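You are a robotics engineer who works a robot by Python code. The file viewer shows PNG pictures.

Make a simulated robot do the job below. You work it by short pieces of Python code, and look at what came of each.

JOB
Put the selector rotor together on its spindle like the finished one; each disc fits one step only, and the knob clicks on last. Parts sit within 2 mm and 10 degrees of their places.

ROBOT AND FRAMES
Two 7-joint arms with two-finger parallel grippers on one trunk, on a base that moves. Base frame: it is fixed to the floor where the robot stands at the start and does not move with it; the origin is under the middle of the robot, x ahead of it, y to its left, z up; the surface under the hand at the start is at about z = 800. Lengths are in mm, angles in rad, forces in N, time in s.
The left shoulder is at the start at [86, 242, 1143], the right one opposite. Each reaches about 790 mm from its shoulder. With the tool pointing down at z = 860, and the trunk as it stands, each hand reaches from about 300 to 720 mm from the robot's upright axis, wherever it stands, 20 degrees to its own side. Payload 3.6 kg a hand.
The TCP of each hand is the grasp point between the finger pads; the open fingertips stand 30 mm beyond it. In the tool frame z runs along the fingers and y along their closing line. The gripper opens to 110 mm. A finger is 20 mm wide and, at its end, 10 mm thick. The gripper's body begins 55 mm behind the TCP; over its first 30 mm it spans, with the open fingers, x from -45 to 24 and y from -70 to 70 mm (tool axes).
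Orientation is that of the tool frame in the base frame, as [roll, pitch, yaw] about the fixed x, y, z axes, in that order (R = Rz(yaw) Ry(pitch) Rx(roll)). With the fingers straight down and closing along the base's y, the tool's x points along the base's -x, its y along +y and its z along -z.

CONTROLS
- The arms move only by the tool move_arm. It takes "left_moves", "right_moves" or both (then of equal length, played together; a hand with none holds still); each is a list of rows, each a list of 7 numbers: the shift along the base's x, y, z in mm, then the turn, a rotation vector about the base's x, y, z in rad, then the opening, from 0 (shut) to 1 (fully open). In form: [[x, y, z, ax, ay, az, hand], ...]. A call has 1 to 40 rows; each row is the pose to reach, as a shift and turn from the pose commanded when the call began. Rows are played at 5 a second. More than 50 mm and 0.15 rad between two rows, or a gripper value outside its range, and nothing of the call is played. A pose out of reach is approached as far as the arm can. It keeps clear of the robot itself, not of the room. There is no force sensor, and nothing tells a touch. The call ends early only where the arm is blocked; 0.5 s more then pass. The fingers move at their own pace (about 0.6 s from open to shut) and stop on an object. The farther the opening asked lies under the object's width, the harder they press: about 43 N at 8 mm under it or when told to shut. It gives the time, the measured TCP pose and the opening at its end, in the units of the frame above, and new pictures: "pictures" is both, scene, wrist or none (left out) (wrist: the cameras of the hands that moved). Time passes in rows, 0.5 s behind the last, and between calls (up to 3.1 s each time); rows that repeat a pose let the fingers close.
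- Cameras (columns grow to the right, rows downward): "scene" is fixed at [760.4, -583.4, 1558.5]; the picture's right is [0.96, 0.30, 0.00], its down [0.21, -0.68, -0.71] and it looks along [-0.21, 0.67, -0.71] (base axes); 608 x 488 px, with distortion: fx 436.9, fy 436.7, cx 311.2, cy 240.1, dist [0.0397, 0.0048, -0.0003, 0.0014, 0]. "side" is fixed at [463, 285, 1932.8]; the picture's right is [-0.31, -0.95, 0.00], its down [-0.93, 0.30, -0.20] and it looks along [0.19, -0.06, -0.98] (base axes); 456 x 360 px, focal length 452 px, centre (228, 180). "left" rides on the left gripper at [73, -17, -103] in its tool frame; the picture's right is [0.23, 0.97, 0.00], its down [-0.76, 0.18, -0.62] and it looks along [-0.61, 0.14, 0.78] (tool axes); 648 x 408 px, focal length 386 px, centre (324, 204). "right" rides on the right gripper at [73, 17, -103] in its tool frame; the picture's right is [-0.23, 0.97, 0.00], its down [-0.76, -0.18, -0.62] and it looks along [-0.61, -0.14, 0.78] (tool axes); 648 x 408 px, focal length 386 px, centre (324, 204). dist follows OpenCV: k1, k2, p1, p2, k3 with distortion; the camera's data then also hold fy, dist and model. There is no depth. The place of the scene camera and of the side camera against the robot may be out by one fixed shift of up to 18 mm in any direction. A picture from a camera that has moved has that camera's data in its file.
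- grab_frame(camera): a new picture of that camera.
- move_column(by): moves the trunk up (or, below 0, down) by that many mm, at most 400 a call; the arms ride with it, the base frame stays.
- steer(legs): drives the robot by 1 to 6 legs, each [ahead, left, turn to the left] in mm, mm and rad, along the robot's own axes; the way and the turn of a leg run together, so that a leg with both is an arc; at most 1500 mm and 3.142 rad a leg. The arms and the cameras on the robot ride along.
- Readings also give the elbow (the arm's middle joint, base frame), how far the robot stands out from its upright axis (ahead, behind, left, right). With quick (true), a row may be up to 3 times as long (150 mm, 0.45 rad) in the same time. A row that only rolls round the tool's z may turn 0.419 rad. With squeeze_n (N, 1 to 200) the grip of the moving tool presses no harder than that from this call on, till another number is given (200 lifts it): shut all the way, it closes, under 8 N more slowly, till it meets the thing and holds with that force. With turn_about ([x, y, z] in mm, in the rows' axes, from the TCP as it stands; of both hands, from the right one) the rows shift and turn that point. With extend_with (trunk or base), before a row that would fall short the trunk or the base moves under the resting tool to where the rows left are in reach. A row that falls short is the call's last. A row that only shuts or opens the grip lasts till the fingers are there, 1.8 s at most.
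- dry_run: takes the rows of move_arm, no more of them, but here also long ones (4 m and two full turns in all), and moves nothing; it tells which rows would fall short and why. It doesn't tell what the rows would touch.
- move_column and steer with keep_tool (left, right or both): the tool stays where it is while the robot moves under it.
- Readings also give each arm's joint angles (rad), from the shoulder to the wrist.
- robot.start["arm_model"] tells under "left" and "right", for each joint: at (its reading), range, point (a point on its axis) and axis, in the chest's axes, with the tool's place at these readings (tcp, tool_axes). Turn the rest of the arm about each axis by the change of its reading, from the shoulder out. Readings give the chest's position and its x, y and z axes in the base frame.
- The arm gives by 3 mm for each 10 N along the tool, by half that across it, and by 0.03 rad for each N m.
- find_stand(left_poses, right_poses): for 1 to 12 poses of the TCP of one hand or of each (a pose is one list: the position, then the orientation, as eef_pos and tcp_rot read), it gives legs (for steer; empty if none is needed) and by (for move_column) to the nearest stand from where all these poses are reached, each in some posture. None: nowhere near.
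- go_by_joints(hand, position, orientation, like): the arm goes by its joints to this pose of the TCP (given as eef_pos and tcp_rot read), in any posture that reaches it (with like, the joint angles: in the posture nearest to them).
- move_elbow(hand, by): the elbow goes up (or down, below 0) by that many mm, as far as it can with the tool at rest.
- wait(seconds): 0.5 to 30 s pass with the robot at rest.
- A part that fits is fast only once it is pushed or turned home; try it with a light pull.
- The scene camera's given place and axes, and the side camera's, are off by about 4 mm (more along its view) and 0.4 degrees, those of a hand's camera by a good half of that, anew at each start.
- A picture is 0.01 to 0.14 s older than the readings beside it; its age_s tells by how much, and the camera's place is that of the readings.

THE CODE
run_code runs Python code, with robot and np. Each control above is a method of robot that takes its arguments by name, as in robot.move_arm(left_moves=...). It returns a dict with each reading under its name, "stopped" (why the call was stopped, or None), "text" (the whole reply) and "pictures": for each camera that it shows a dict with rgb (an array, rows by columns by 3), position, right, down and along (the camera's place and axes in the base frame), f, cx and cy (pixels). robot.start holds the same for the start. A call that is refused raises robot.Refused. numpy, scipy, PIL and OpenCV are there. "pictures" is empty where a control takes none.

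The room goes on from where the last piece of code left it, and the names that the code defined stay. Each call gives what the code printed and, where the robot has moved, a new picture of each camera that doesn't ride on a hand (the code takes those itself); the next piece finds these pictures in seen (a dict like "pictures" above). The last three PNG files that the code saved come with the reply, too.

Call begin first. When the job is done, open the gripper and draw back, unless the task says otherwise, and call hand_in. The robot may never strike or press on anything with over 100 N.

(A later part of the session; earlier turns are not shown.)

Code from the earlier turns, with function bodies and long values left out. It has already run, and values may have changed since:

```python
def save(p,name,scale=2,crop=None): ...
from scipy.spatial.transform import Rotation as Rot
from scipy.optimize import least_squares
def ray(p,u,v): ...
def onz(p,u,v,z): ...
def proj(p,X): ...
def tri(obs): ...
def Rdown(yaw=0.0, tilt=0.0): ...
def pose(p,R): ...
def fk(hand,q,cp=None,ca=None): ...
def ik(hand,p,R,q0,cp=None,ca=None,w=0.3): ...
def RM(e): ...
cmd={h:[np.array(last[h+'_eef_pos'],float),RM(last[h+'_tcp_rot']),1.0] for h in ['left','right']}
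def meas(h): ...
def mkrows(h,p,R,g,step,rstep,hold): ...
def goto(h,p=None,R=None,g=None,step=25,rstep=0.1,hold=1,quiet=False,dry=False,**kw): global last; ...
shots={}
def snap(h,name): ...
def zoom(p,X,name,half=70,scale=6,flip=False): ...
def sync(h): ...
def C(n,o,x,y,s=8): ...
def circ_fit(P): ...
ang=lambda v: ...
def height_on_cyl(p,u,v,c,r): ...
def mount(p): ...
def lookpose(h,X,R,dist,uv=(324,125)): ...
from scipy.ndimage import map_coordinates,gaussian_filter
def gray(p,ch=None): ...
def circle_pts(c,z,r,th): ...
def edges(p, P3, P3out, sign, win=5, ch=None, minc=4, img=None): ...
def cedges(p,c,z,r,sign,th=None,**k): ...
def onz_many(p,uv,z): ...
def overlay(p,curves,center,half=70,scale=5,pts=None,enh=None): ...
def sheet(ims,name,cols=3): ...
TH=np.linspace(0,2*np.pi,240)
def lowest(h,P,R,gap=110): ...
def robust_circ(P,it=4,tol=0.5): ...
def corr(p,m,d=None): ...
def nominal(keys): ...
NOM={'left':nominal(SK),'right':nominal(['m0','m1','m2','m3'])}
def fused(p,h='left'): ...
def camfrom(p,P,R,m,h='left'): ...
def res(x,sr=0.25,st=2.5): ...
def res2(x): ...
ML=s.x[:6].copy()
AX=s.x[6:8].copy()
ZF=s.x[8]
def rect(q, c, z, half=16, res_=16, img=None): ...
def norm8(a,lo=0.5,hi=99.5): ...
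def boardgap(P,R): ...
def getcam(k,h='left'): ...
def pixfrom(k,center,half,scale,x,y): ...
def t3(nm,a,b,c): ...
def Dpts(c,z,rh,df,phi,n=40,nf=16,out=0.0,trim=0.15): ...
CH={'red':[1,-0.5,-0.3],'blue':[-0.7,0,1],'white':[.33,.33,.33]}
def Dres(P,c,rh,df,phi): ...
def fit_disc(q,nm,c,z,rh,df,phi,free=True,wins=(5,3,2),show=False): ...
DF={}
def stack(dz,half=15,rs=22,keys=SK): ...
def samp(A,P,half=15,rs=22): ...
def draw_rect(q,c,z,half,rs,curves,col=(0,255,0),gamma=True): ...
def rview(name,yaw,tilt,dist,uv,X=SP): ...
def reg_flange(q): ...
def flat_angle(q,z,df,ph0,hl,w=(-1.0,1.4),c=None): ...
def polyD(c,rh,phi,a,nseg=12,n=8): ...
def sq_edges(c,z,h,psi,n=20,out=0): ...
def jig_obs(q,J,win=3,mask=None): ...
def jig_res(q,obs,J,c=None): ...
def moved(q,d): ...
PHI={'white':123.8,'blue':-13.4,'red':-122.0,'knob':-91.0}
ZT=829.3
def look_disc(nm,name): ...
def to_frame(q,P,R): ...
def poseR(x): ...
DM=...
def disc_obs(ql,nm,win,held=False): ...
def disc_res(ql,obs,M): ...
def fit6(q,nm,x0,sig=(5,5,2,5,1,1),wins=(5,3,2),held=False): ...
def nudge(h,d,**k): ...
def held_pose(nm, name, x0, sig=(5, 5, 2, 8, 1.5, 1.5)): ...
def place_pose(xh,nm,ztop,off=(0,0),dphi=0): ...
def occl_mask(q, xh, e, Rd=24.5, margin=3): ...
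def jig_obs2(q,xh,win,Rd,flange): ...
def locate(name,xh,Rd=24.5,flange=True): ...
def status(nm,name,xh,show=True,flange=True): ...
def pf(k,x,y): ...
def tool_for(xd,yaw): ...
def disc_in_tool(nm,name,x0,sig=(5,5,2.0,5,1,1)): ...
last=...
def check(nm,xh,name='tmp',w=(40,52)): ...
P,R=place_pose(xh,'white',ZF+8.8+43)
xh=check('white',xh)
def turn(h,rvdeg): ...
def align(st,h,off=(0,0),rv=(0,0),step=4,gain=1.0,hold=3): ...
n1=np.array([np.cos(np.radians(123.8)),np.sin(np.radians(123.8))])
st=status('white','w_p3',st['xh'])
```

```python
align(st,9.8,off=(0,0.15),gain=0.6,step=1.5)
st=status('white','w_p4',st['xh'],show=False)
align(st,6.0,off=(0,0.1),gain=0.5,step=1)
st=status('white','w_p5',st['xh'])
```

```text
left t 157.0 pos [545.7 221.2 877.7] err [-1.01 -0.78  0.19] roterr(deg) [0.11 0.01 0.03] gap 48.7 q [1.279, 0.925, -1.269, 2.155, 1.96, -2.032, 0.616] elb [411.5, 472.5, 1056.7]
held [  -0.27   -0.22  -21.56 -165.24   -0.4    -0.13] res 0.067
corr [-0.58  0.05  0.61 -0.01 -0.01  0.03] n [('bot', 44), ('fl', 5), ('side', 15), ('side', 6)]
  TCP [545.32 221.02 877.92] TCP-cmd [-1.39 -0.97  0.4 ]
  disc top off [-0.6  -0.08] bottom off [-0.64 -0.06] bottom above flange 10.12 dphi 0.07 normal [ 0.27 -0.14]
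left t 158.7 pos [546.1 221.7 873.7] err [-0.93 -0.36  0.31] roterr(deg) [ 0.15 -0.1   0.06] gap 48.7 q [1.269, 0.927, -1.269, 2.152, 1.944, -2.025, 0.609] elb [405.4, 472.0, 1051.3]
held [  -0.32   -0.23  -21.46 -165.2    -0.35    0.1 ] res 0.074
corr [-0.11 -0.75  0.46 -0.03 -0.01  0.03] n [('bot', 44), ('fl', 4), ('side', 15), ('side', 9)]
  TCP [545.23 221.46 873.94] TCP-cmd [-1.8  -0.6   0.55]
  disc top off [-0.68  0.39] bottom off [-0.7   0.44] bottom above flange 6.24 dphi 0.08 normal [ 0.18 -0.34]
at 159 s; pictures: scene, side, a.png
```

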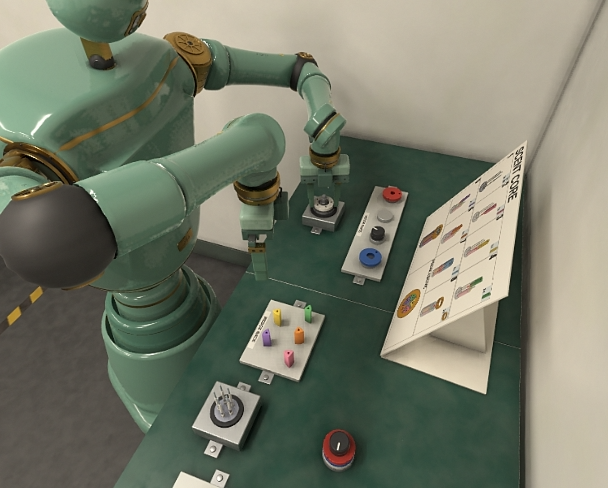

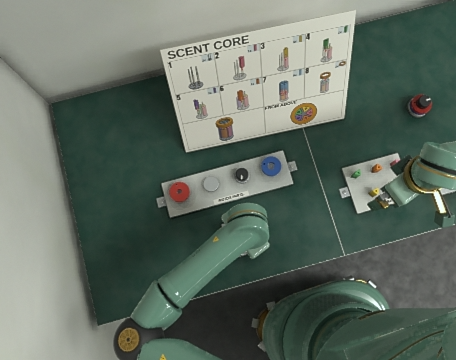

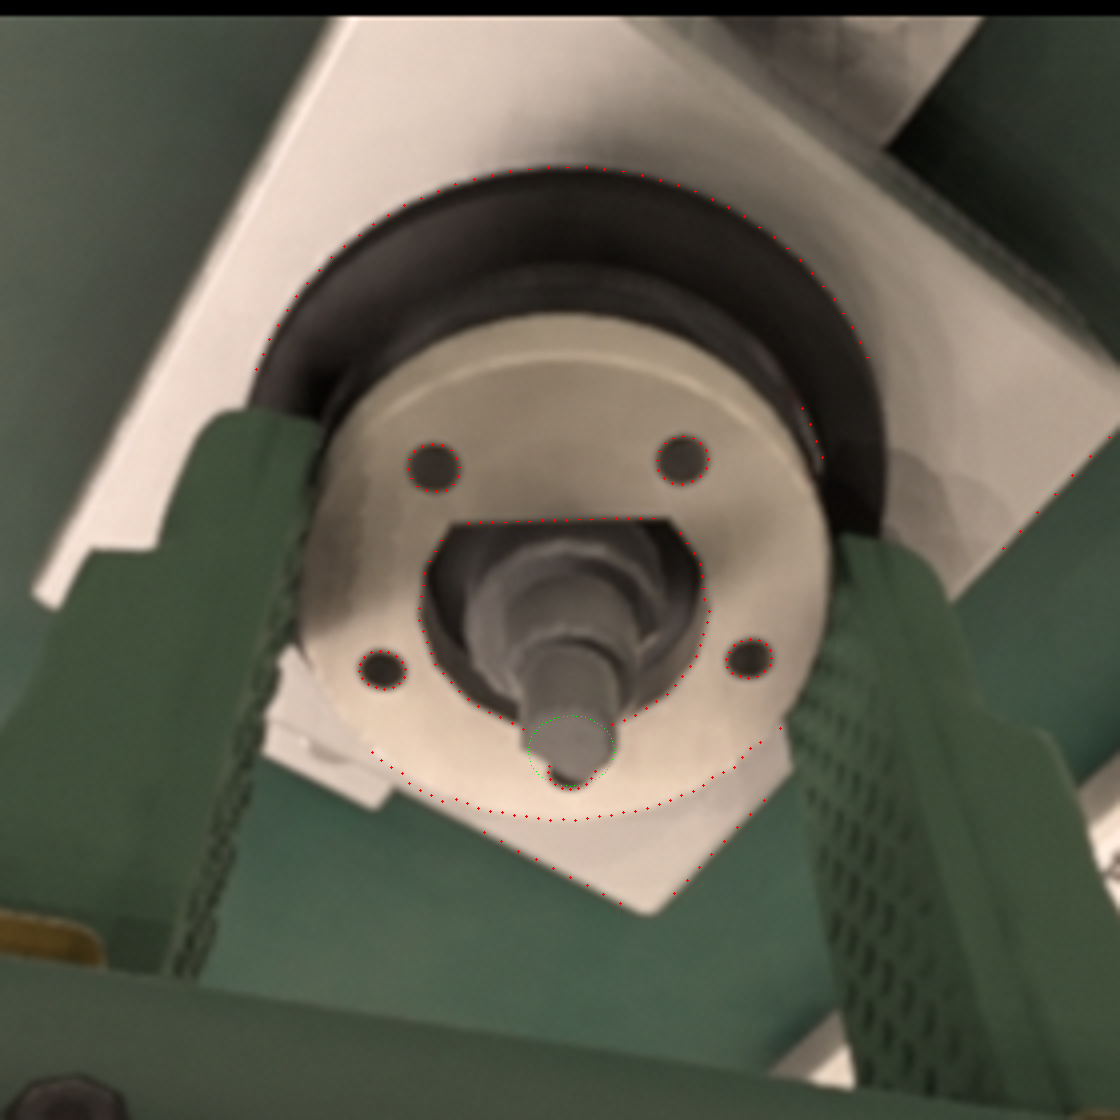

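```python
nudge('left',[0.2,-0.1,-3.5],step=1,hold=2)
st=status('white','w_p6',st['xh'],show=False,flange=False)
if st['h']<3.8:
    nudge('left',[0,0,-3.6],step=1,hold=2)
    st=status('white','w_p7',st['xh'],flange=False)
```

```text
left t 160.0 pos [545.9 221.1 868.9] err [-1.33 -0.86 -0.99] roterr(deg) [ 0.15 -0.1   0.06] gap 48.7 q [1.257, 0.925, -1.271, 2.15, 1.929, -2.018, 0.604] elb [408.0, 471.4, 1051.2]
held [  -0.26   -0.24  -21.6  -165.28   -0.3    -0.01] res 0.073
corr [-0.79 -0.2   1.09 -0.03  0.    0.02] n [('bot', 43), ('side', 14), ('side', 14)]
  TCP [545.26 221.43 870.01] TCP-cmd [-1.97 -0.53  0.12]
  disc top off [-0.63  0.32] bottom off [-0.64  0.36] bottom above flange 2.17 dphi 0.03 normal [ 0.09 -0.27]
left t 161.3 pos [545.5 221.6 868. ] err [-1.73 -0.36  1.71] roterr(deg) [ 0.04 -0.13  0.06] gap 48.7 q [1.253, 0.925, -1.269, 2.147, 1.925, -2.012, 0.597] elb [409.5, 476.3, 1049.3]
held [  -0.36   -0.25  -21.46 -165.19   -0.23    0.08] res 0.078
corr [-0.03 -0.31  0.46 -0.03 -0.01  0.02] n [('bot', 42), ('side', 14), ('side', 14)]
  TCP [545.22 221.44 869.05] TCP-cmd [-2.01 -0.52  2.76]
  disc top off [-0.69  0.38] bottom off [-0.69  0.42] bottom above flange 1.36 dphi 0.12 normal [ 0.   -0.28]
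at 161 s; pictures: scene, side, a.png
```

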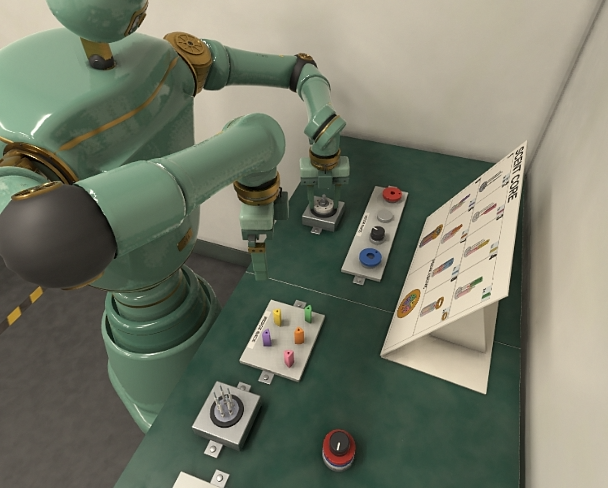

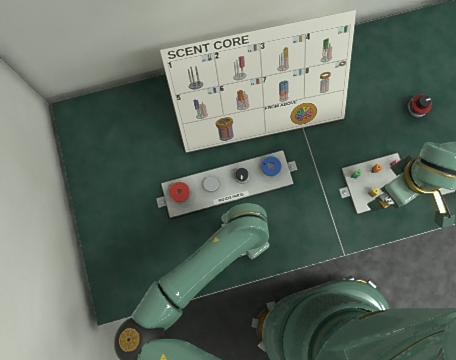

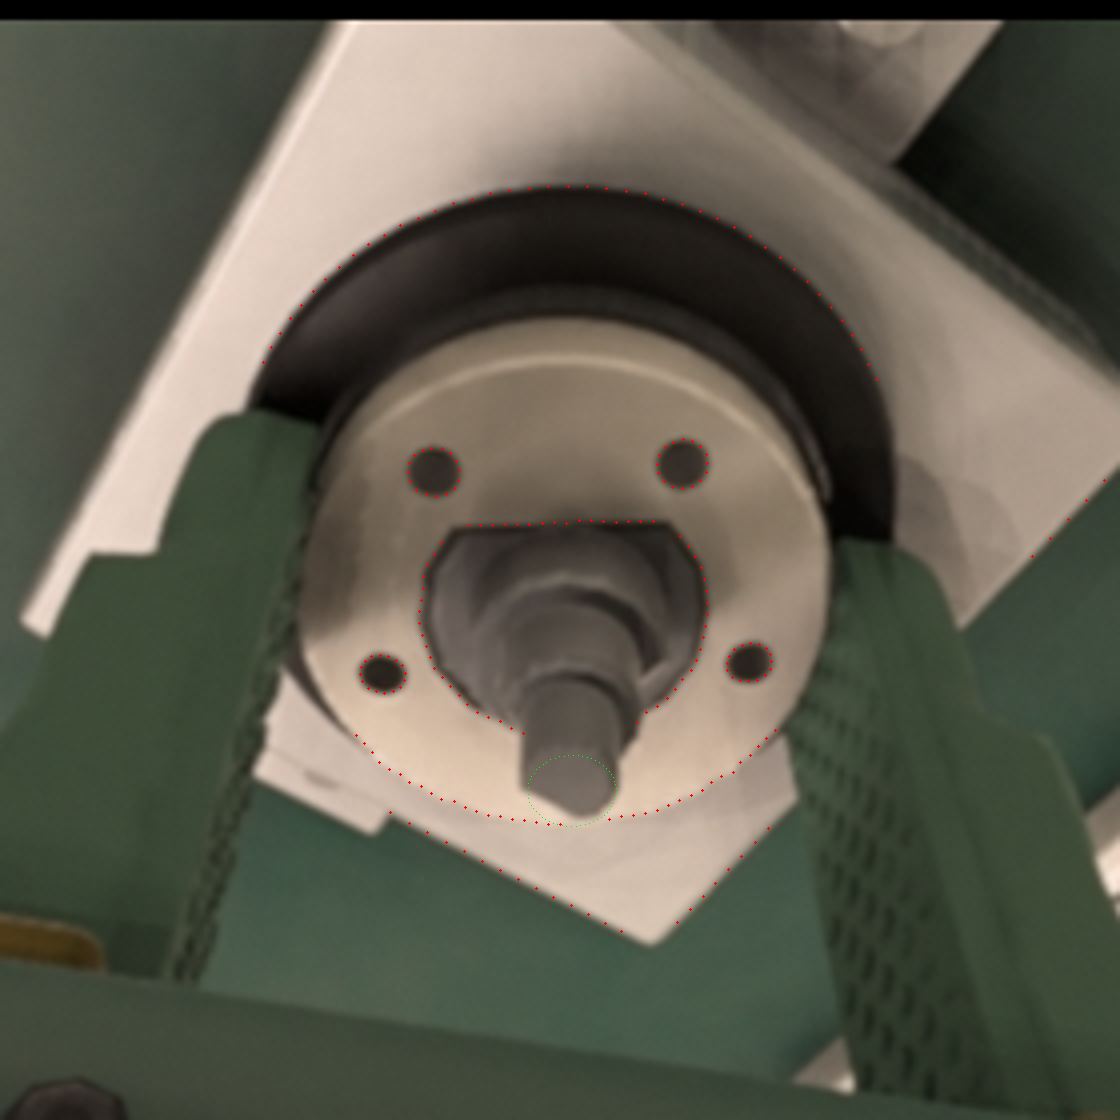

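```python
nudge('left',[0,0,-3],step=1,hold=2)
st=status('white','w_p8',st['xh'],show=False,flange=False)
nudge('left',[-0.5,0,5.3],step=2,hold=2)
st=status('white','w_p9',st['xh'],show=False,flange=False)
goto('left',g=0.58,hold=4)
nudge('left',[0,0,20],step=5,hold=0)
nudge('left',[0,0,30],step=12,hold=2)
p=snap('left','w_done');q,d,jo=locate('w_done',None,flange=False);print(d)
x,obs,r_=fit6(q,'white',[AX[0],AX[1],ZF+9,123.8,0,0],sig=(3,3,3,5,2,2));print(x[:2]-AX,x[2]-ZF,x[3:],r_)
overlay(q,[],np.r_[AX,ZF+9],100,5).save('a.png')
```

```text
left t 162.4 pos [545.6 221.6 867.9] err [-1.63 -0.36  4.61] roterr(deg) [ 0.   -0.02  0.06] gap 48.7 q [1.253, 0.922, -1.269, 2.142, 1.927, -2.014, 0.595] elb [409.5, 476.3, 1049.3]
held [  -0.39   -0.26  -21.42 -165.19   -0.25   -0.  ] res 0.079
corr [-0.04 -0.34  0.5  -0.03 -0.01  0.02] n [('bot', 42), ('side', 14), ('side', 14)]
  TCP [545.32 221.4  869.02] TCP-cmd [-1.91 -0.56  5.73]
  disc top off [-0.65  0.35] bottom off [-0.66  0.38] bottom above flange 1.37 dphi 0.09 normal [ 0.08 -0.19]
left t 163.5 pos [545.7 221.5 867.9] err [-1.03 -0.46 -0.69] roterr(deg) [ 0.   -0.02  0.06] gap 48.7 q [1.255, 0.923, -1.271, 2.145, 1.927, -2.012, 0.597] elb [409.5, 476.3, 1049.3]
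held [  -0.42   -0.28  -21.36 -165.19   -0.27    0.06] res 0.083
corr [-0.04 -0.31  0.46 -0.03 -0.01  0.02] n [('bot', 43), ('side', 14), ('side', 14)]
  TCP [545.41 221.33 869.02] TCP-cmd [-1.32 -0.63  0.43]
  disc top off [-0.59  0.31] bottom off [-0.61  0.35] bottom above flange 1.42 dphi 0.11 normal [ 0.13 -0.24]
left t 164.9 pos [547.4 220.  868.8] err [ 0.67 -1.96  0.21] roterr(deg) [-0.04  0.08  0.06] gap 63.5 q [1.255, 0.923, -1.271, 2.143, 1.927, -2.012, 0.595] elb [409.5, 476.3, 1049.3]
left t 166.0 pos [545.2 220.5 889.6] err [-1.53 -1.46  1.01] roterr(deg) [ 0.   -0.02  0.06] gap 63.5 q [1.316, 0.932, -1.272, 2.164, 2.005, -2.047, 0.63] elb [408.8, 474.4, 1060.0]
left t 167.2 pos [546.3 221.7 918.4] err [-0.43 -0.26 -0.19] roterr(deg) [-0.04  0.08  0.06] gap 63.5 q [1.407, 0.942, -1.278, 2.18, 2.115, -2.091, 0.674] elb [412.8, 476.4, 1077.5]
[-0.93  0.52 -0.31  0.02  0.03  0.03]
[-0.73  0.8 ] 11.744996072423305 [123.83   1.01   0.66] 0.09671655068063112
at 167 s; pictures: scene, side, a.png
```

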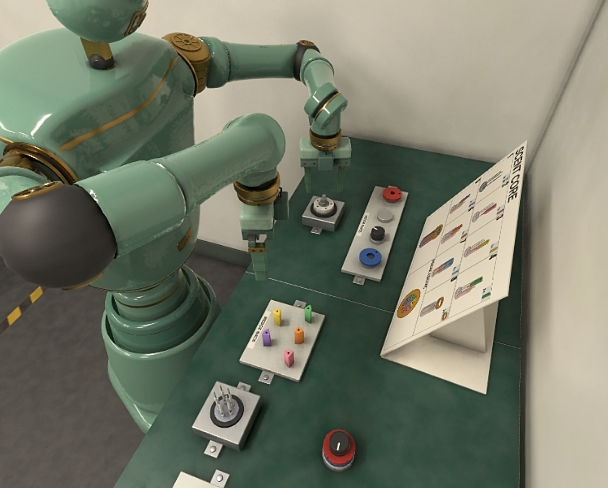

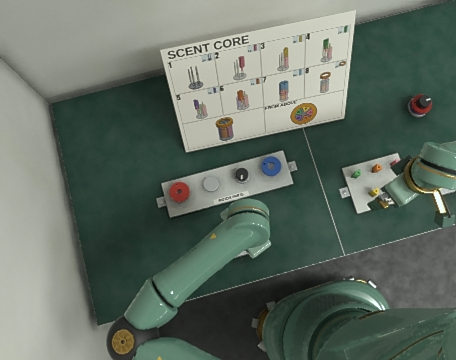

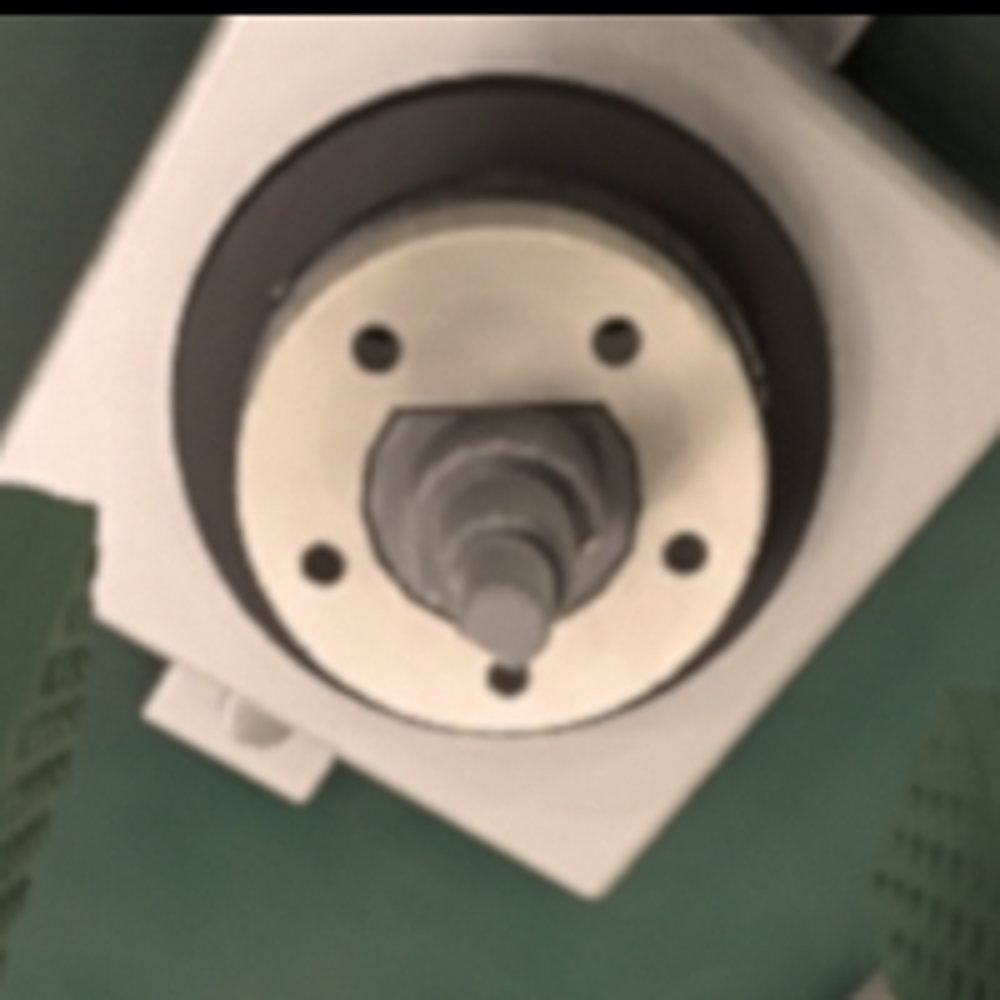

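```python
goto('left',[560,240,960],hold=0)
goto('left',[680,300,960],Rdown(-1.6),hold=0);sync('left')
RO=Rdown(1.0,-0.65);XO=np.array([AX[0],AX[1],850.])
Pn=lookpose('right',XO,RO,215,(324,150));Pf=lookpose('right',XO,RO,320,(324,150))
for P in (Pn,Pf): print(P,P+RO@NOM['right'][0],lowest('right',P,RO),ik('right',P,RO,np.array(last['right_joint angles'])))
goto('right',Pf+[20,0,40],RO,dry=True)
```

```text
left t 168.1 pos [561.5 240.5 959.2] err [ 1.5  0.5 -0.8] roterr(deg) [-0.04  0.08  0.06] gap 63.5 q [1.524, 0.976, -1.267, 2.131, 2.264, -2.155, 0.644] elb [409.2, 485.4, 1104.8]
left t 169.7 pos [679.7 300.8 958.8] err [-0.3  0.8 -1.2] roterr(deg) [-0.05  0.38 -0.15] gap 63.5 q [1.45, 0.822, -1.089, 1.569, 2.199, -2.299, -0.093] elb [440.4, 452.3, 1085.9]
[497.24 162.51 894.09] [418.37  70.64 931.5 ] (np.float64(864.1589919974405), np.float64(566.0485034461157)) (array([ 1.77, -0.07, -1.9 ,  1.93, -2.66,  1.16, -2.15]), np.float64(0.0010344398100973883))
[435.13  88.04 934.36] [356.25  -3.82 971.77] (np.float64(904.4210064877582), np.float64(503.9350794987341)) (array([ 1.86,  0.08, -1.87,  2.35, -2.77,  1.39, -2.03]), np.float64(0.0012742928116710852))
every row is in reach
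at 170 s; pictures: scene, side
```

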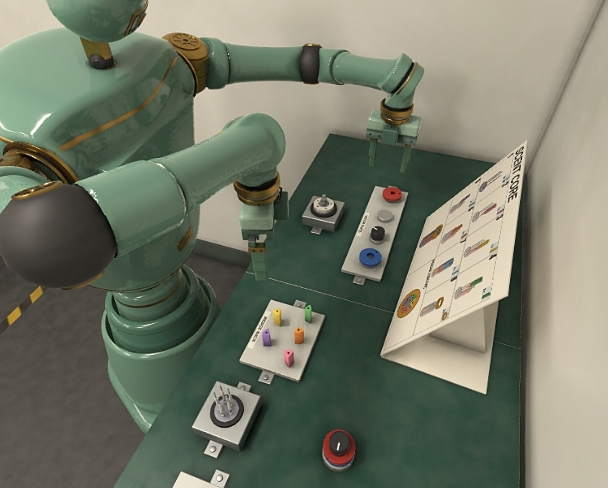

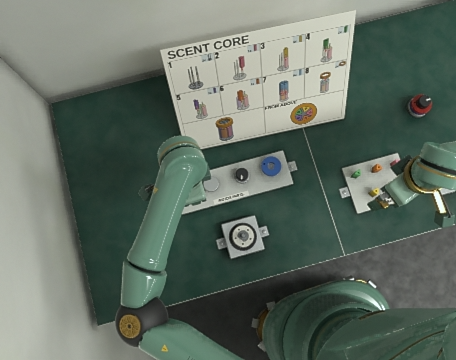

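```python
RO=Rdown(1.35,-0.68)
Pn=lookpose('right',XO,RO,215,(324,150));Pf=lookpose('right',XO,RO,340,(324,150))
for P in (Pn,Pf): print(P,P+RO@NOM['right'][0],lowest('right',P,RO),ik('right',P,RO,np.array(last['right_joint angles'])))
goto('right',[520,20,1000],Rdown(0.7,-0.4),hold=0);sync('right')
goto('right',Pf,RO,hold=0);sync('right')
goto('right',Pn,RO,step=15,hold=3);sync('right')
def sideview(name,fn='a.png'):
    p=snap('right',name);im=overlay(getcam(name,'right'),[],XO,75,7).rotate(180);im.save(fn)
sideview('side_w')
```

```text
[520.1  148.22 891.8 ] [477.27  33.84 925.6 ] (np.float64(862.1866085786667), np.float64(589.3561138333544)) (array([ 1.74,  0.09, -1.89,  1.87, -2.35,  0.81, -2.63]), np.float64(0.0006872865810310782))
[480.73  38.24 936.28] [437.9  -76.14 970.07] (np.float64(906.6601583743155), np.float64(549.98761809891)) (array([ 1.83,  0.45, -1.87,  2.32, -2.41,  0.9 , -2.61]), np.float64(0.0008263429318011335))
right t 171.3 pos [ 519.6   20.5 1000.6] err [-0.4  0.5  0.6] roterr(deg) [-0.01  0.06  0.45] gap 110.1 q [2.187, 0.283, -1.829, 2.194, -2.056, 1.272, -2.227] elb [504.1, -302.9, 1262.3]
right t 173.2 pos [480.5  38.9 936. ] err [-0.23  0.66 -0.28] roterr(deg) [-0.1   0.09  0.49] gap 110.1 q [1.955, 0.417, -1.976, 2.321, -2.393, 0.784, -2.492] elb [508.3, -344.4, 1189.2]
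right t 175.7 pos [519.7 148.1 893.2] err [-0.4  -0.12  1.4 ] roterr(deg) [-0.2   0.16  0.41] gap 110.1 q [1.824, 0.061, -1.958, 1.878, -2.311, 0.721, -2.543] elb [530.2, -233.9, 1150.1]
at 176 s; pictures: scene, side, a.png
```

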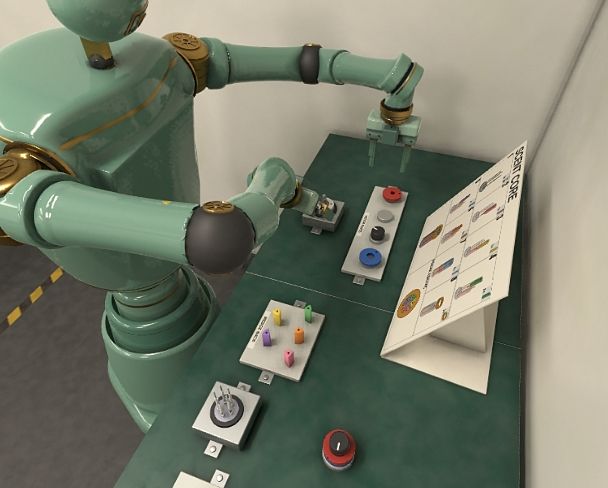

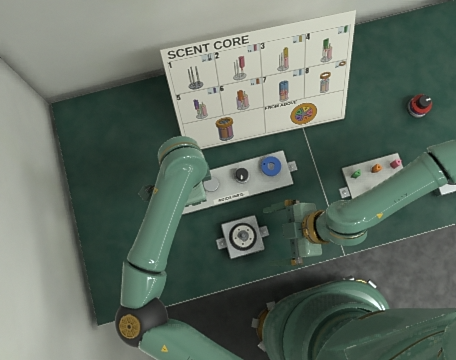

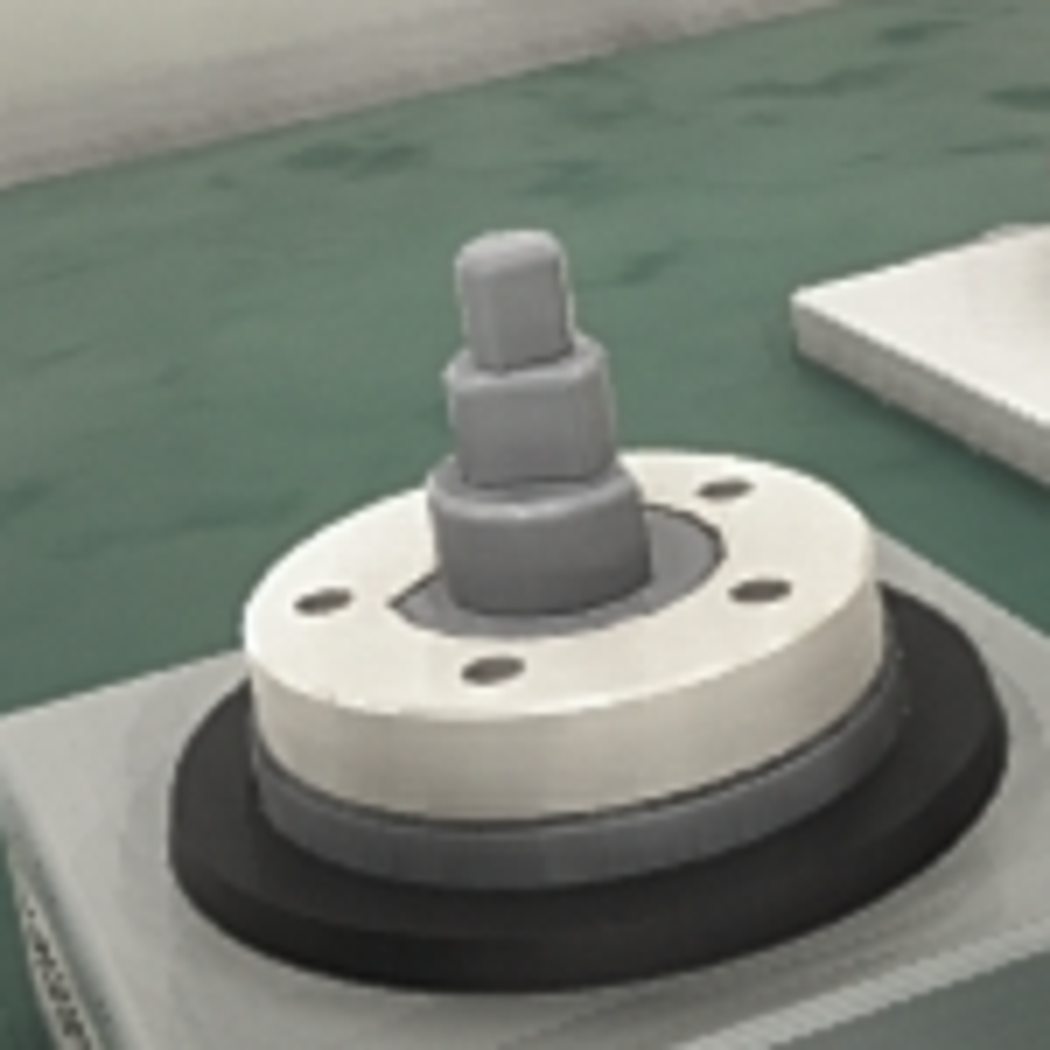

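```python
goto('right',Pf,RO,hold=0);sync('right')
goto('right',Pf+[-10,-60,30],RO,hold=0);sync('right')
yawb=np.radians(-56-(PHI['blue']+123.9));print(np.degrees(yawb))
Rg=Rdown(yawb);c=DF['blue'][:2]
print(boardgap(np.array([c[0],c[1],851]),Rg),ik('left',np.array([c[0],c[1],851]),Rg,np.array([1.3,0.35,-1.1,1.5,1.8,-2.2,-1.1])))
goto('left',[c[0],c[1],925],Rg,g=0.6,rstep=0.12,hold=0)
goto('left',[c[0],c[1],870],Rg,step=15,hold=3);sync('left')
q,x,obs,loc=disc_in_tool('blue','b_h1',[c[0],c[1],ZT,-123.9,0,0],sig=(5,5,1,5,0.3,0.3))
nudge('left',q['RR']@(loc-[0,-0.25,22.3]),step=6,hold=3)
q,x,obs,loc=disc_in_tool('blue','b_h2',x,sig=(5,5,1,5,0.3,0.3))
overlay(q,[],x[:3],130,4,np.vstack([o[2] for o in obs])).save('a.png')
```

```text
right t 177.2 pos [482.5  38.1 936.9] err [ 1.77 -0.14  0.62] roterr(deg) [ 0.11 -0.05  0.24] gap 110.1 q [1.958, 0.419, -1.976, 2.323, -2.398, 0.784, -2.484] elb [512.2, -342.3, 1188.8]
right t 178.2 pos [470.2 -22.8 970.9] err [-0.53 -1.04  4.62] roterr(deg) [-0.02 -0.07  0.26] gap 110.1 q [2.103, 0.651, -2.025, 2.484, -2.232, 0.724, -2.616] elb [469.9, -407.5, 1219.6]
resync right
-166.5
59.5 (array([ 1.25,  0.29, -1.09,  1.35,  1.78, -2.17, -1.26]), np.float64(0.00019702097554803266))
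left t 180.7 pos [689.6  98.6 927.3] err [-0.99 -0.05  2.3 ] roterr(deg) [ 0.35  0.14 -0.15] gap 65.8 q [1.358, 0.284, -1.03, 1.41, 2.035, -2.436, -1.031] elb [502.2, 301.9, 1037.0]
left t 182.2 pos [690.2  97.6 868.9] err [-0.39 -1.05 -1.1 ] roterr(deg) [0.31 0.08 0.14] gap 65.8 q [1.22, 0.262, -0.986, 1.377, 1.815, -2.328, -1.169] elb [487.8, 296.6, 1000.5]
disc [ 690.39   99.11  828.3  -123.22   -0.3     0.1 ] res 0.109 tcp [689.12  97.67 868.95] disc-tcp [  1.27   1.43 -40.65] in tool [ 1.57 -0.88 40.65] normal in tool [ 0.17 -0.56]
left t 183.7 pos [691.6  99.5 851.3] err [-0.35 -0.23 -0.35] roterr(deg) [0.31 0.08 0.14] gap 65.8 q [1.187, 0.251, -0.974, 1.347, 1.745, -2.283, -1.232] elb [486.7, 293.4, 990.5]
disc [ 690.39   99.2   828.12 -123.23   -0.77    0.24] res 0.091 tcp [691.81  99.54 852.2 ] disc-tcp [ -1.42  -0.33 -24.08] in tool [-1.46  0.1  24.08] normal in tool [ 0.42 -0.94]
at 184 s; pictures: scene, side, a.png
```

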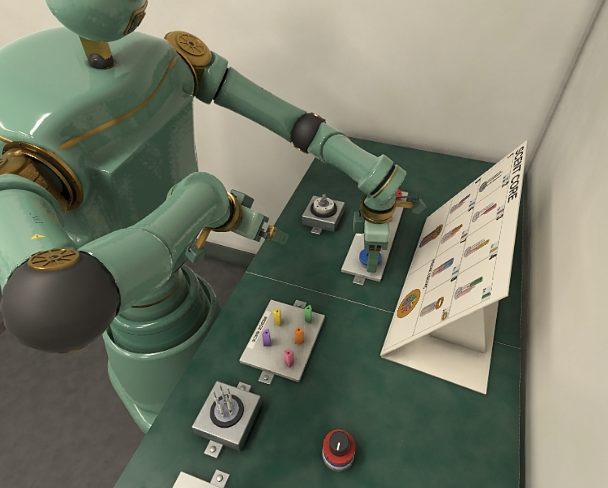

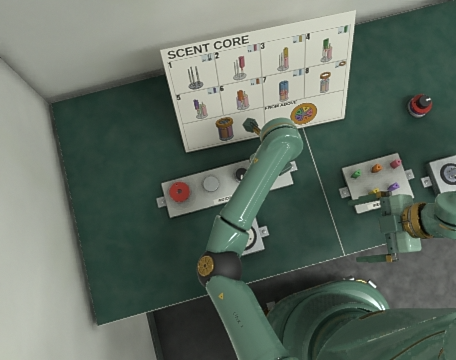

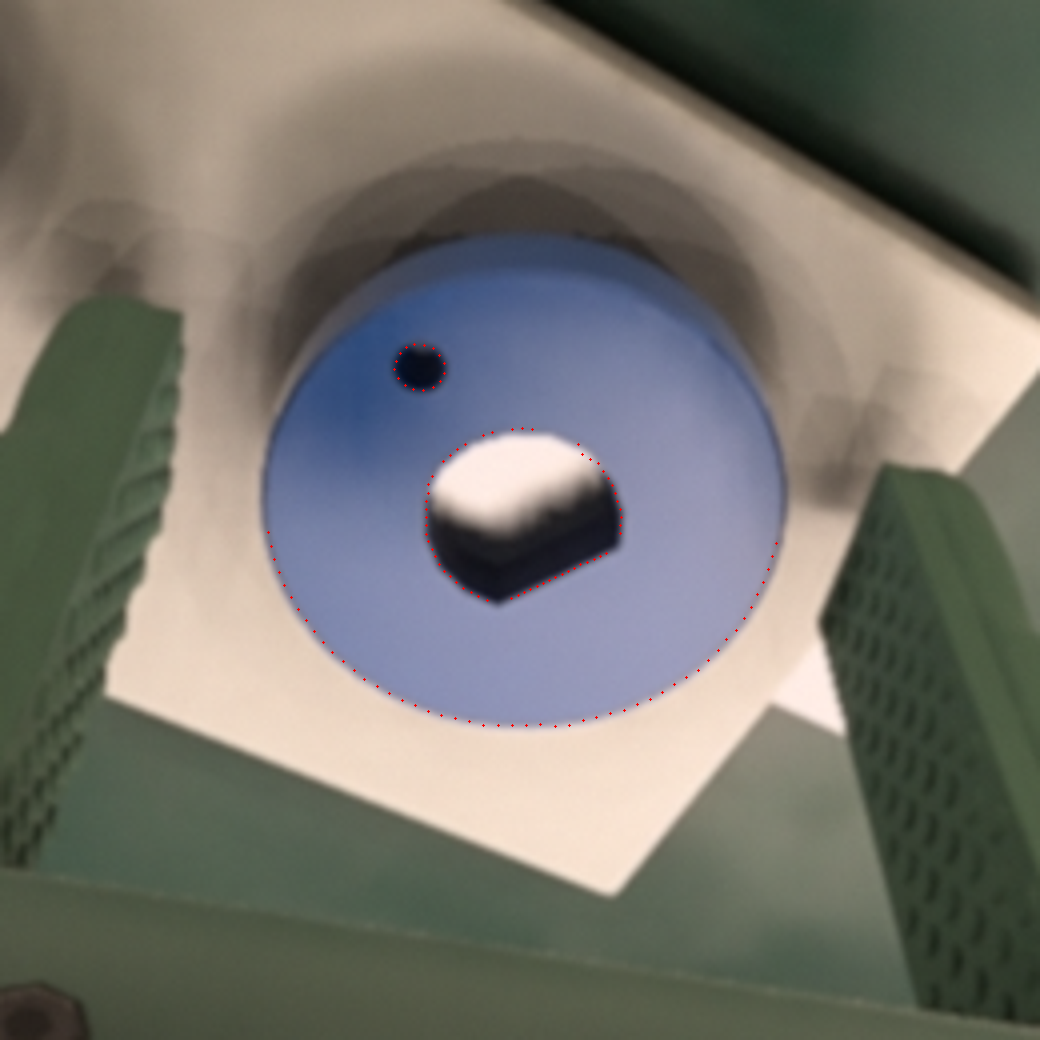

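```python
_edges=edges
def edges(p,P3,P3out,sign,win=5,ch=None,minc=4,img=None):
    if not isinstance(ch,str): return _edges(p,P3,P3out,sign,win,ch,minc,img)
    A=gaussian_filter(np.asarray(p['rgb']).astype(float),(0.6,0.6,0))
    uv=proj(p,P3);t=np.gradient(uv,axis=0);n=np.c_[t[:,1],-t[:,0]];n/=np.linalg.norm(n,axis=1)[:,None]+1e-9
    s=np.arange(-win,win+0.01,0.1);out=[]
    for a,b in zip(uv,n):
        q=a+s[:,None]*b
        if q.min()<1 or q[:,0].max()>646 or q[:,1].max()>406: continue
        g=np.sqrt(np.mean([np.gradient(gaussian_filter(map_coordinates(A[:,:,c],[q[:,1],q[:,0]],order=1),5),s)**2 for c in range(3)],0))
        i=np.argmax(g)
        if 3<i<len(s)-4 and g[i]>minc: out.append(q[i])
    return np.array(out).reshape(-1,2)
CH['blue']='mag';CH['red']='mag'
for nm,extra in [('blue',['b_h1','b_h2']),('red',[])]:
    data=[]
    for k in [nm+j for j in '012']+extra:
        q=getcam(k)
        x,obs,r_=fit6(q,nm,np.r_[DF[nm][:2],ZT,np.degrees(DF[nm][2]),0,0],sig=(5,5,0.01,5,0.01,0.01),wins=(4,2.5,2));data.append((q,x,obs))
    ks=['rh','df','Ro','rb','rs']
    def f(y):
        M=dict(DM[nm]);M.update(zip(ks,y[:5]));out=[]
        for i,(q,x,obs) in enumerate(data):
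            z=y[5+4*i:9+4*i];xx=np.r_[z,0,0];out+=[disc_res(to_frame(q,xx[:3],poseR(xx)),obs,M)/0.2,[(z[2]-829.1)/0.5]]
        return np.concatenate(out)
    s=least_squares(f,np.r_[[DM[nm][k] for k in ks],np.concatenate([d[1][:4] for d in data])],loss='soft_l1',f_scale=0.7)
    DM[nm].update(zip(ks,s.x[:5]));print(nm,s.x[:5],'\n',s.x[5:].reshape(-1,4),np.median(np.abs(s.fun))*0.2)
    for q,x,obs in data: print('   free',fit6(q,nm,x,sig=(5,5,5,5,3,3),wins=(2.5,2))[0])
q,x,obs,loc=disc_in_tool('blue','b_h2',[690.4,99,829.1,-123.5,0,0],sig=(5,5,1,5,0.3,0.3))
```

```text
blue [ 9.19  6.63 24.36 17.95  2.13] 
 [[ 690.54   97.84  828.75 -124.1 ]
 [ 690.43   98.51  829.3  -124.11]
 [ 690.74   99.35  830.31 -123.6 ]
 [ 690.67   99.18  829.01 -123.33]
 [ 690.9    99.35  829.   -123.17]] 0.05800309872405407
   free [ 690.39   97.79  829.32 -124.13   -0.18    0.9 ]
   free [ 690.43   98.66  829.69 -123.96    0.37    0.57]
   free [ 690.72   99.31  830.09 -123.47   -0.16    0.55]
   free [ 690.77   99.27  829.31 -123.49   -0.15   -0.57]
   free [ 691.11   99.48  829.47 -123.39    0.04   -0.69]
red [ 6.35  4.54 24.36 18.19  2.05] 
 [[ 698.82  335.9   829.16 -172.3 ]
 [ 698.36  335.73  828.6  -173.12]
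 [ 698.09  335.15  829.91 -172.52]] 0.05688489817983289
   free [ 698.76  335.9   829.34 -172.34   -0.34    0.13]
   free [ 698.37  335.87  829.04 -173.29    0.7     0.85]
   free [ 698.1   335.22  829.95 -172.66   -0.88   -0.21]
disc [ 691.05   99.45  829.35 -123.31   -0.     -0.52] res 0.046 tcp [691.81  99.54 852.2 ] disc-tcp [ -0.76  -0.09 -22.85] in tool [-0.76  0.01 22.85] normal in tool [-0.49 -0.37]
at 184 s; pictures: none, as the robot has not moved
```

```python
nudge('left',q['RR']@((loc-[0,-0.25,21.6])*[0.7,0.7,1]),g=0.48,hold=2)
goto('left',g=0.0,hold=6)
xh=np.array([0,-0.25,-21.6,-123.4+166.5,0,0]);xh=check('blue',xh,'b_g')
nudge('left',[0,0,8],step=3,hold=1);xh=check('blue',xh,'b_l')
nudge('left',[-8,0,20],step=5,hold=1);xh=check('blue',xh,'b_l')
q,xh,obs=held_pose('blue','b_l',xh)
overlay(q,[],xh[:3],130,4,np.vstack([o[2] for o in obs])).save('a.png')
```

```text
left t 184.4 pos [691.3  99.3 850.5] err [-0.17 -0.13  0.1 ] roterr(deg) [0.31 0.08 0.14] gap 52.6 q [1.183, 0.251, -0.974, 1.347, 1.74, -2.279, -1.234] elb [484.3, 298.4, 990.0]
left t 186.2 pos [691.7  98.9 850.7] err [ 0.23 -0.53  0.3 ] roterr(deg) [0.28 0.19 0.14] gap 48.7 q [1.185, 0.248, -0.974, 1.342, 1.742, -2.279, -1.236] elb [487.0, 295.3, 988.7]
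held [  0.47  -0.36 -21.37  42.94   0.42   0.51] res 0.05
left t 187.1 pos [691.3  99.6 857.4] err [-0.17  0.17 -1.  ] roterr(deg) [0.31 0.08 0.14] gap 48.7 q [1.201, 0.253, -0.979, 1.354, 1.77, -2.297, -1.213] elb [487.1, 299.5, 994.3]
held [  1.01  -0.21 -21.99  42.92   0.25   0.71] res 0.049
left t 188.5 pos [683.5  98.7 878.5] err [ 0.03 -0.73  0.1 ] roterr(deg) [0.28 0.19 0.14] gap 48.7 q [1.241, 0.283, -1.009, 1.419, 1.871, -2.347, -1.121] elb [492.5, 308.9, 1008.8]
held [  0.79  -0.22 -21.97  43.24   0.16  -0.3 ] res 0.071
held [  0.8   -0.22 -21.99  43.24   0.17  -0.32] res 0.074
at 188 s; pictures: scene, side, a.png
```

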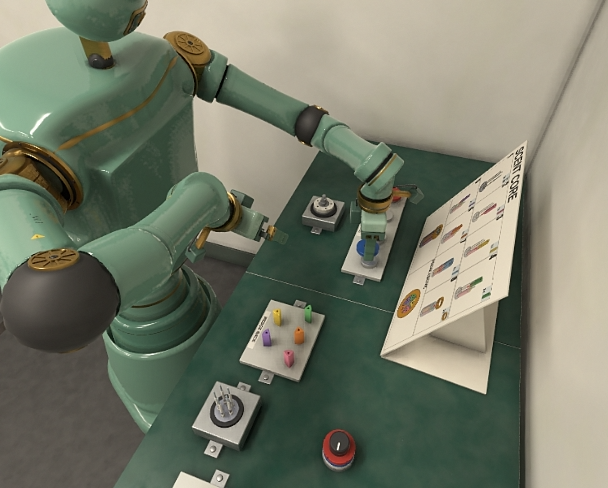

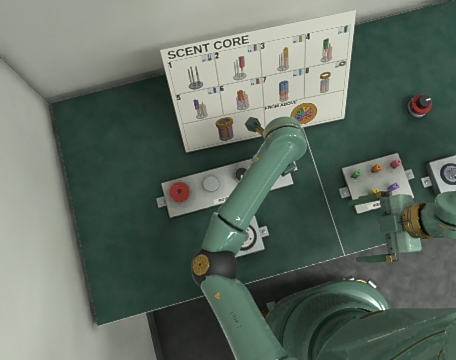

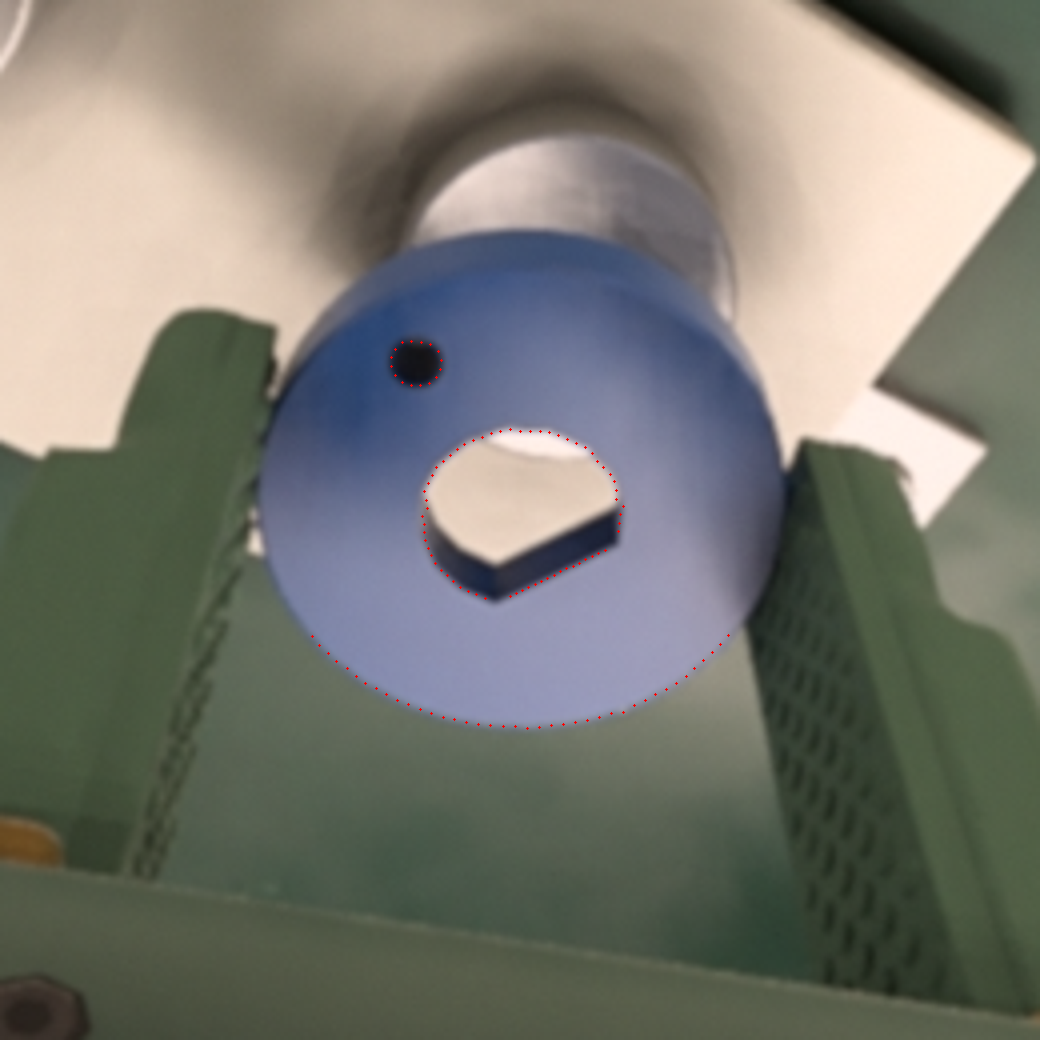

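```python
P,R=place_pose(xh,'blue',ZF+8.8+45);print(P,np.degrees(Rot.from_matrix(R@Rdown().T).as_rotvec()))
goto('left',[630,135,876],Rdown(-2.2),step=7,rstep=0.06,hold=1);xh=check('blue',xh)
goto('left',[626,200,876],R,step=7,rstep=0.06,hold=1);xh=check('blue',xh)
goto('left',[622,215,914],R,step=8,hold=1);xh=check('blue',xh)
goto('left',[P[0]+0.8,P[1]+0.8,914],R,step=7,hold=3);xh=check('blue',xh)
st=status('blue','b_p0',xh,flange=False)
```

```text
[545.39 222.21 913.23] [  0.     0.   -56.64]
left t 191.2 pos [628.9 134.3 876.6] err [-1.1 -0.7  0.6] roterr(deg) [-0.16  0.16 -0.26] gap 48.7 q [1.248, 0.513, -1.134, 1.74, 1.965, -2.246, -0.316] elb [472.0, 371.9, 1014.2]
held [  0.98  -0.23 -22.07  43.05   0.59  -0.22] res 0.045
left t 195.6 pos [625.4 199.7 876.3] err [-0.6 -0.3  0.3] roterr(deg) [-0.37  0.14 -0.11] gap 48.7 q [1.304, 0.721, -1.216, 1.805, 1.96, -2.075, 0.716] elb [450.2, 429.1, 1041.9]
held [  0.03  -0.32 -20.49  42.9   -0.08   1.77] res 0.102
left t 197.3 pos [621.  213.4 913.2] err [-1.  -1.6 -0.8] roterr(deg) [-0.32  0.17 -0.28] gap 48.7 q [1.393, 0.784, -1.222, 1.855, 2.086, -2.128, 0.75] elb [445.6, 442.3, 1067.2]
held [ -0.33  -0.43 -19.99  43.2    1.05   1.71] res 0.102
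left t 200.2 pos [544.8 223.7 914.6] err [-1.39  0.69  0.6 ] roterr(deg) [-0.21  0.11  0.17] gap 48.7 q [1.377, 0.948, -1.262, 2.178, 2.096, -2.08, 0.906] elb [411.0, 480.1, 1073.8]
held [  0.31  -0.36 -20.91  42.94   0.14  -0.21] res 0.08
held [  0.31  -0.35 -20.91  42.99   0.15  -0.25] res 0.075
corr [ 0.13  0.41  0.02  0.02 -0.01  0.  ] n [('bot', 44), ('side', 8)]
  TCP [544.52 223.46 914.69] TCP-cmd [-1.67  0.45  0.69]
  disc top off [-1.27  1.49] bottom off [-1.24  1.43] bottom above flange 47.56 dphi -0.1 normal [-0.21  0.38]
at 200 s; pictures: scene, side, a.png
```

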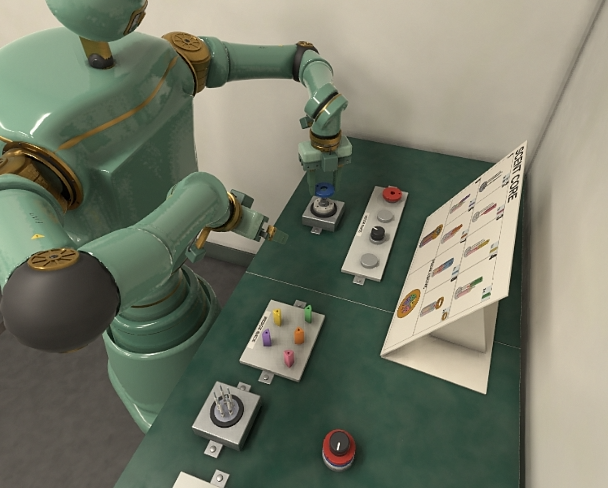

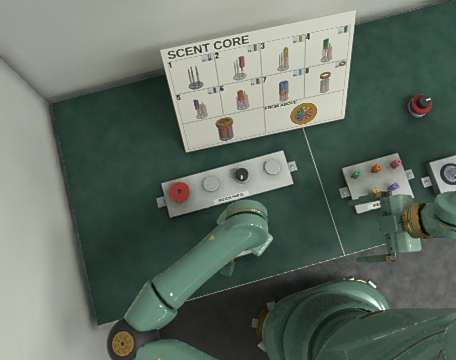

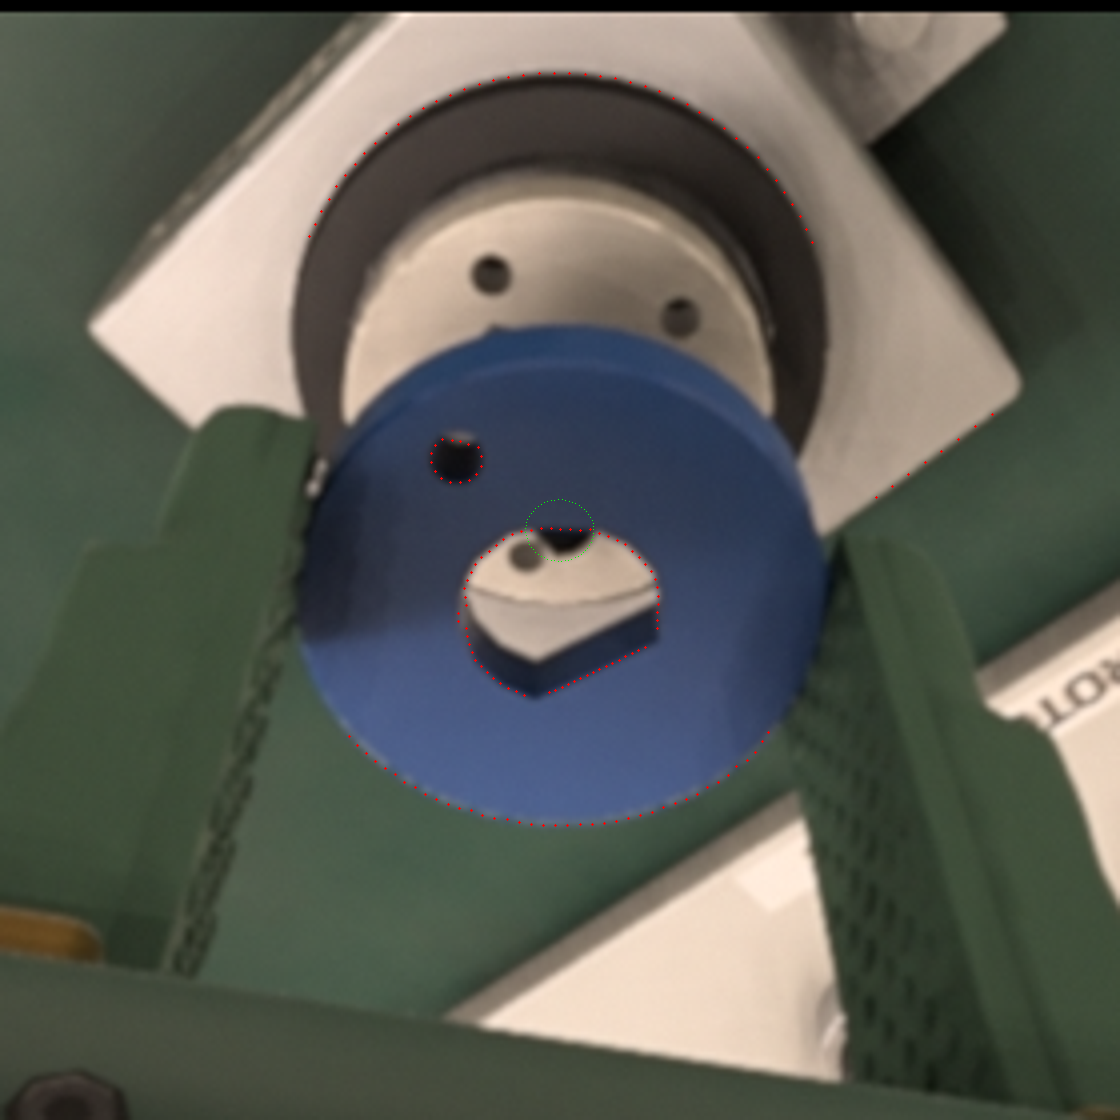

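```python
CAMU=camfrom(shots['s0'],np.zeros(3),Rdown(),ML)['position']
BIAS=np.array([-0.5,-0.35])
def status(nm,name,xh,zfix,show=True,flange=False):
    assert 40<last['left_finger_gap']<52
    snap('left',name)
    _,xh2,obs=held_pose(nm,name,xh,sig=(1,1,1,3,0.5,0.5))
    xf=xh2.copy();xf[:3]=CAMU+(xh2[:3]-CAMU)*(zfix-CAMU[2])/(xh2[2]-CAMU[2])
    q,d,jo=locate(name,xf,flange=flange)
    U=q['RR']@Rdown().T;C_=q['P']+U@(xf[:3]-np.r_[BIAS,0]);Rw=U@poseR(xf)
    ph=np.degrees(np.arctan2(Rw[1,0],Rw[0,0]));h=C_[2]-8.8-ZF-1.3
    print('  corr',d[:3],'n',[(o[0],len(o[2])) for o in jo],'TCP',q['P'],'TCP-cmd',q['P']-cmd['left'][0]);print('  OFF',C_[:2]-AX,'H',round(h,2),'dphi',round((ph-PHI[nm]+180)%360-180,2),'tooltilt',np.degrees(U[:2,2]))
    if show: overlay(q,[circle_pts(AX,ZF+36,3.5,TH[::4])],C_-[0,0,5],125,4,np.vstack([o[2] for o in obs+jo])).save('a.png')
    return dict(q=q,xh=xf,off=C_[:2]-AX,h=h,dphi=(ph-PHI[nm]+180)%360-180)
n2=np.array([np.cos(np.radians(-13.4)),np.sin(np.radians(-13.4))])
st=status('blue','b_p0',st['xh'],-21.6,show=False)
align(st,39,off=0.8*n2,gain=0.8,rv=(0.2,-0.1))
st=status('blue','b_p1',st['xh'],-21.6,show=False)
align(st,29.5,off=0.8*n2,gain=0.8,step=3)
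st=status('blue','b_p2',st['xh'],-21.6)
```

```text
held [  0.33  -0.35 -20.94  42.97   0.16  -0.28] res 0.067
  corr [0.13 0.44 0.08] n [('top', 4), ('bot', 44), ('side', 8)] TCP [544.53 223.5  914.76] TCP-cmd [-1.67  0.48  0.76]
  OFF [-0.41  1.01] H 45.63 dphi -0.12 tooltilt [0.06 0.26]
left t 201.2 pos [548.2 223.1 908.7] err [1.06 1.04 1.33] roterr(deg) [-0.18  0.07  0.19] gap 48.7 q [1.342, 0.935, -1.243, 2.169, 2.075, -2.096, 0.911] elb [409.8, 475.5, 1069.7]
held [  0.45  -0.31 -21.11  43.06   0.12  -0.28] res 0.073
  corr [-0.86  0.42 -0.56] n [('bot', 44), ('side', 7)] TCP [546.33 222.74 908.48] TCP-cmd [-0.81  0.68  1.11]
  OFF [1.46 0.34] H 39.34 dphi 0.1 tooltilt [-0.03  0.01]
left t 202.7 pos [546.  222.  897.3] err [-0.59  0.36 -0.23] roterr(deg) [-0.18  0.07  0.27] gap 48.7 q [1.312, 0.932, -1.244, 2.169, 2.037, -2.077, 0.899] elb [409.0, 478.4, 1064.0]
held [  0.82  -0.32 -21.65  42.62   0.54  -0.35] res 0.092
  corr [-0.52 -0.27  0.35] n [('top', 4), ('bot', 44), ('side', 5)] TCP [544.73 221.9  898.03] TCP-cmd [-1.86  0.26  0.5 ]
  OFF [-0.19 -0.59] H 28.89 dphi -0.37 tooltilt [ 0.02 -0.03]
at 203 s; pictures: scene, side, a.png
```

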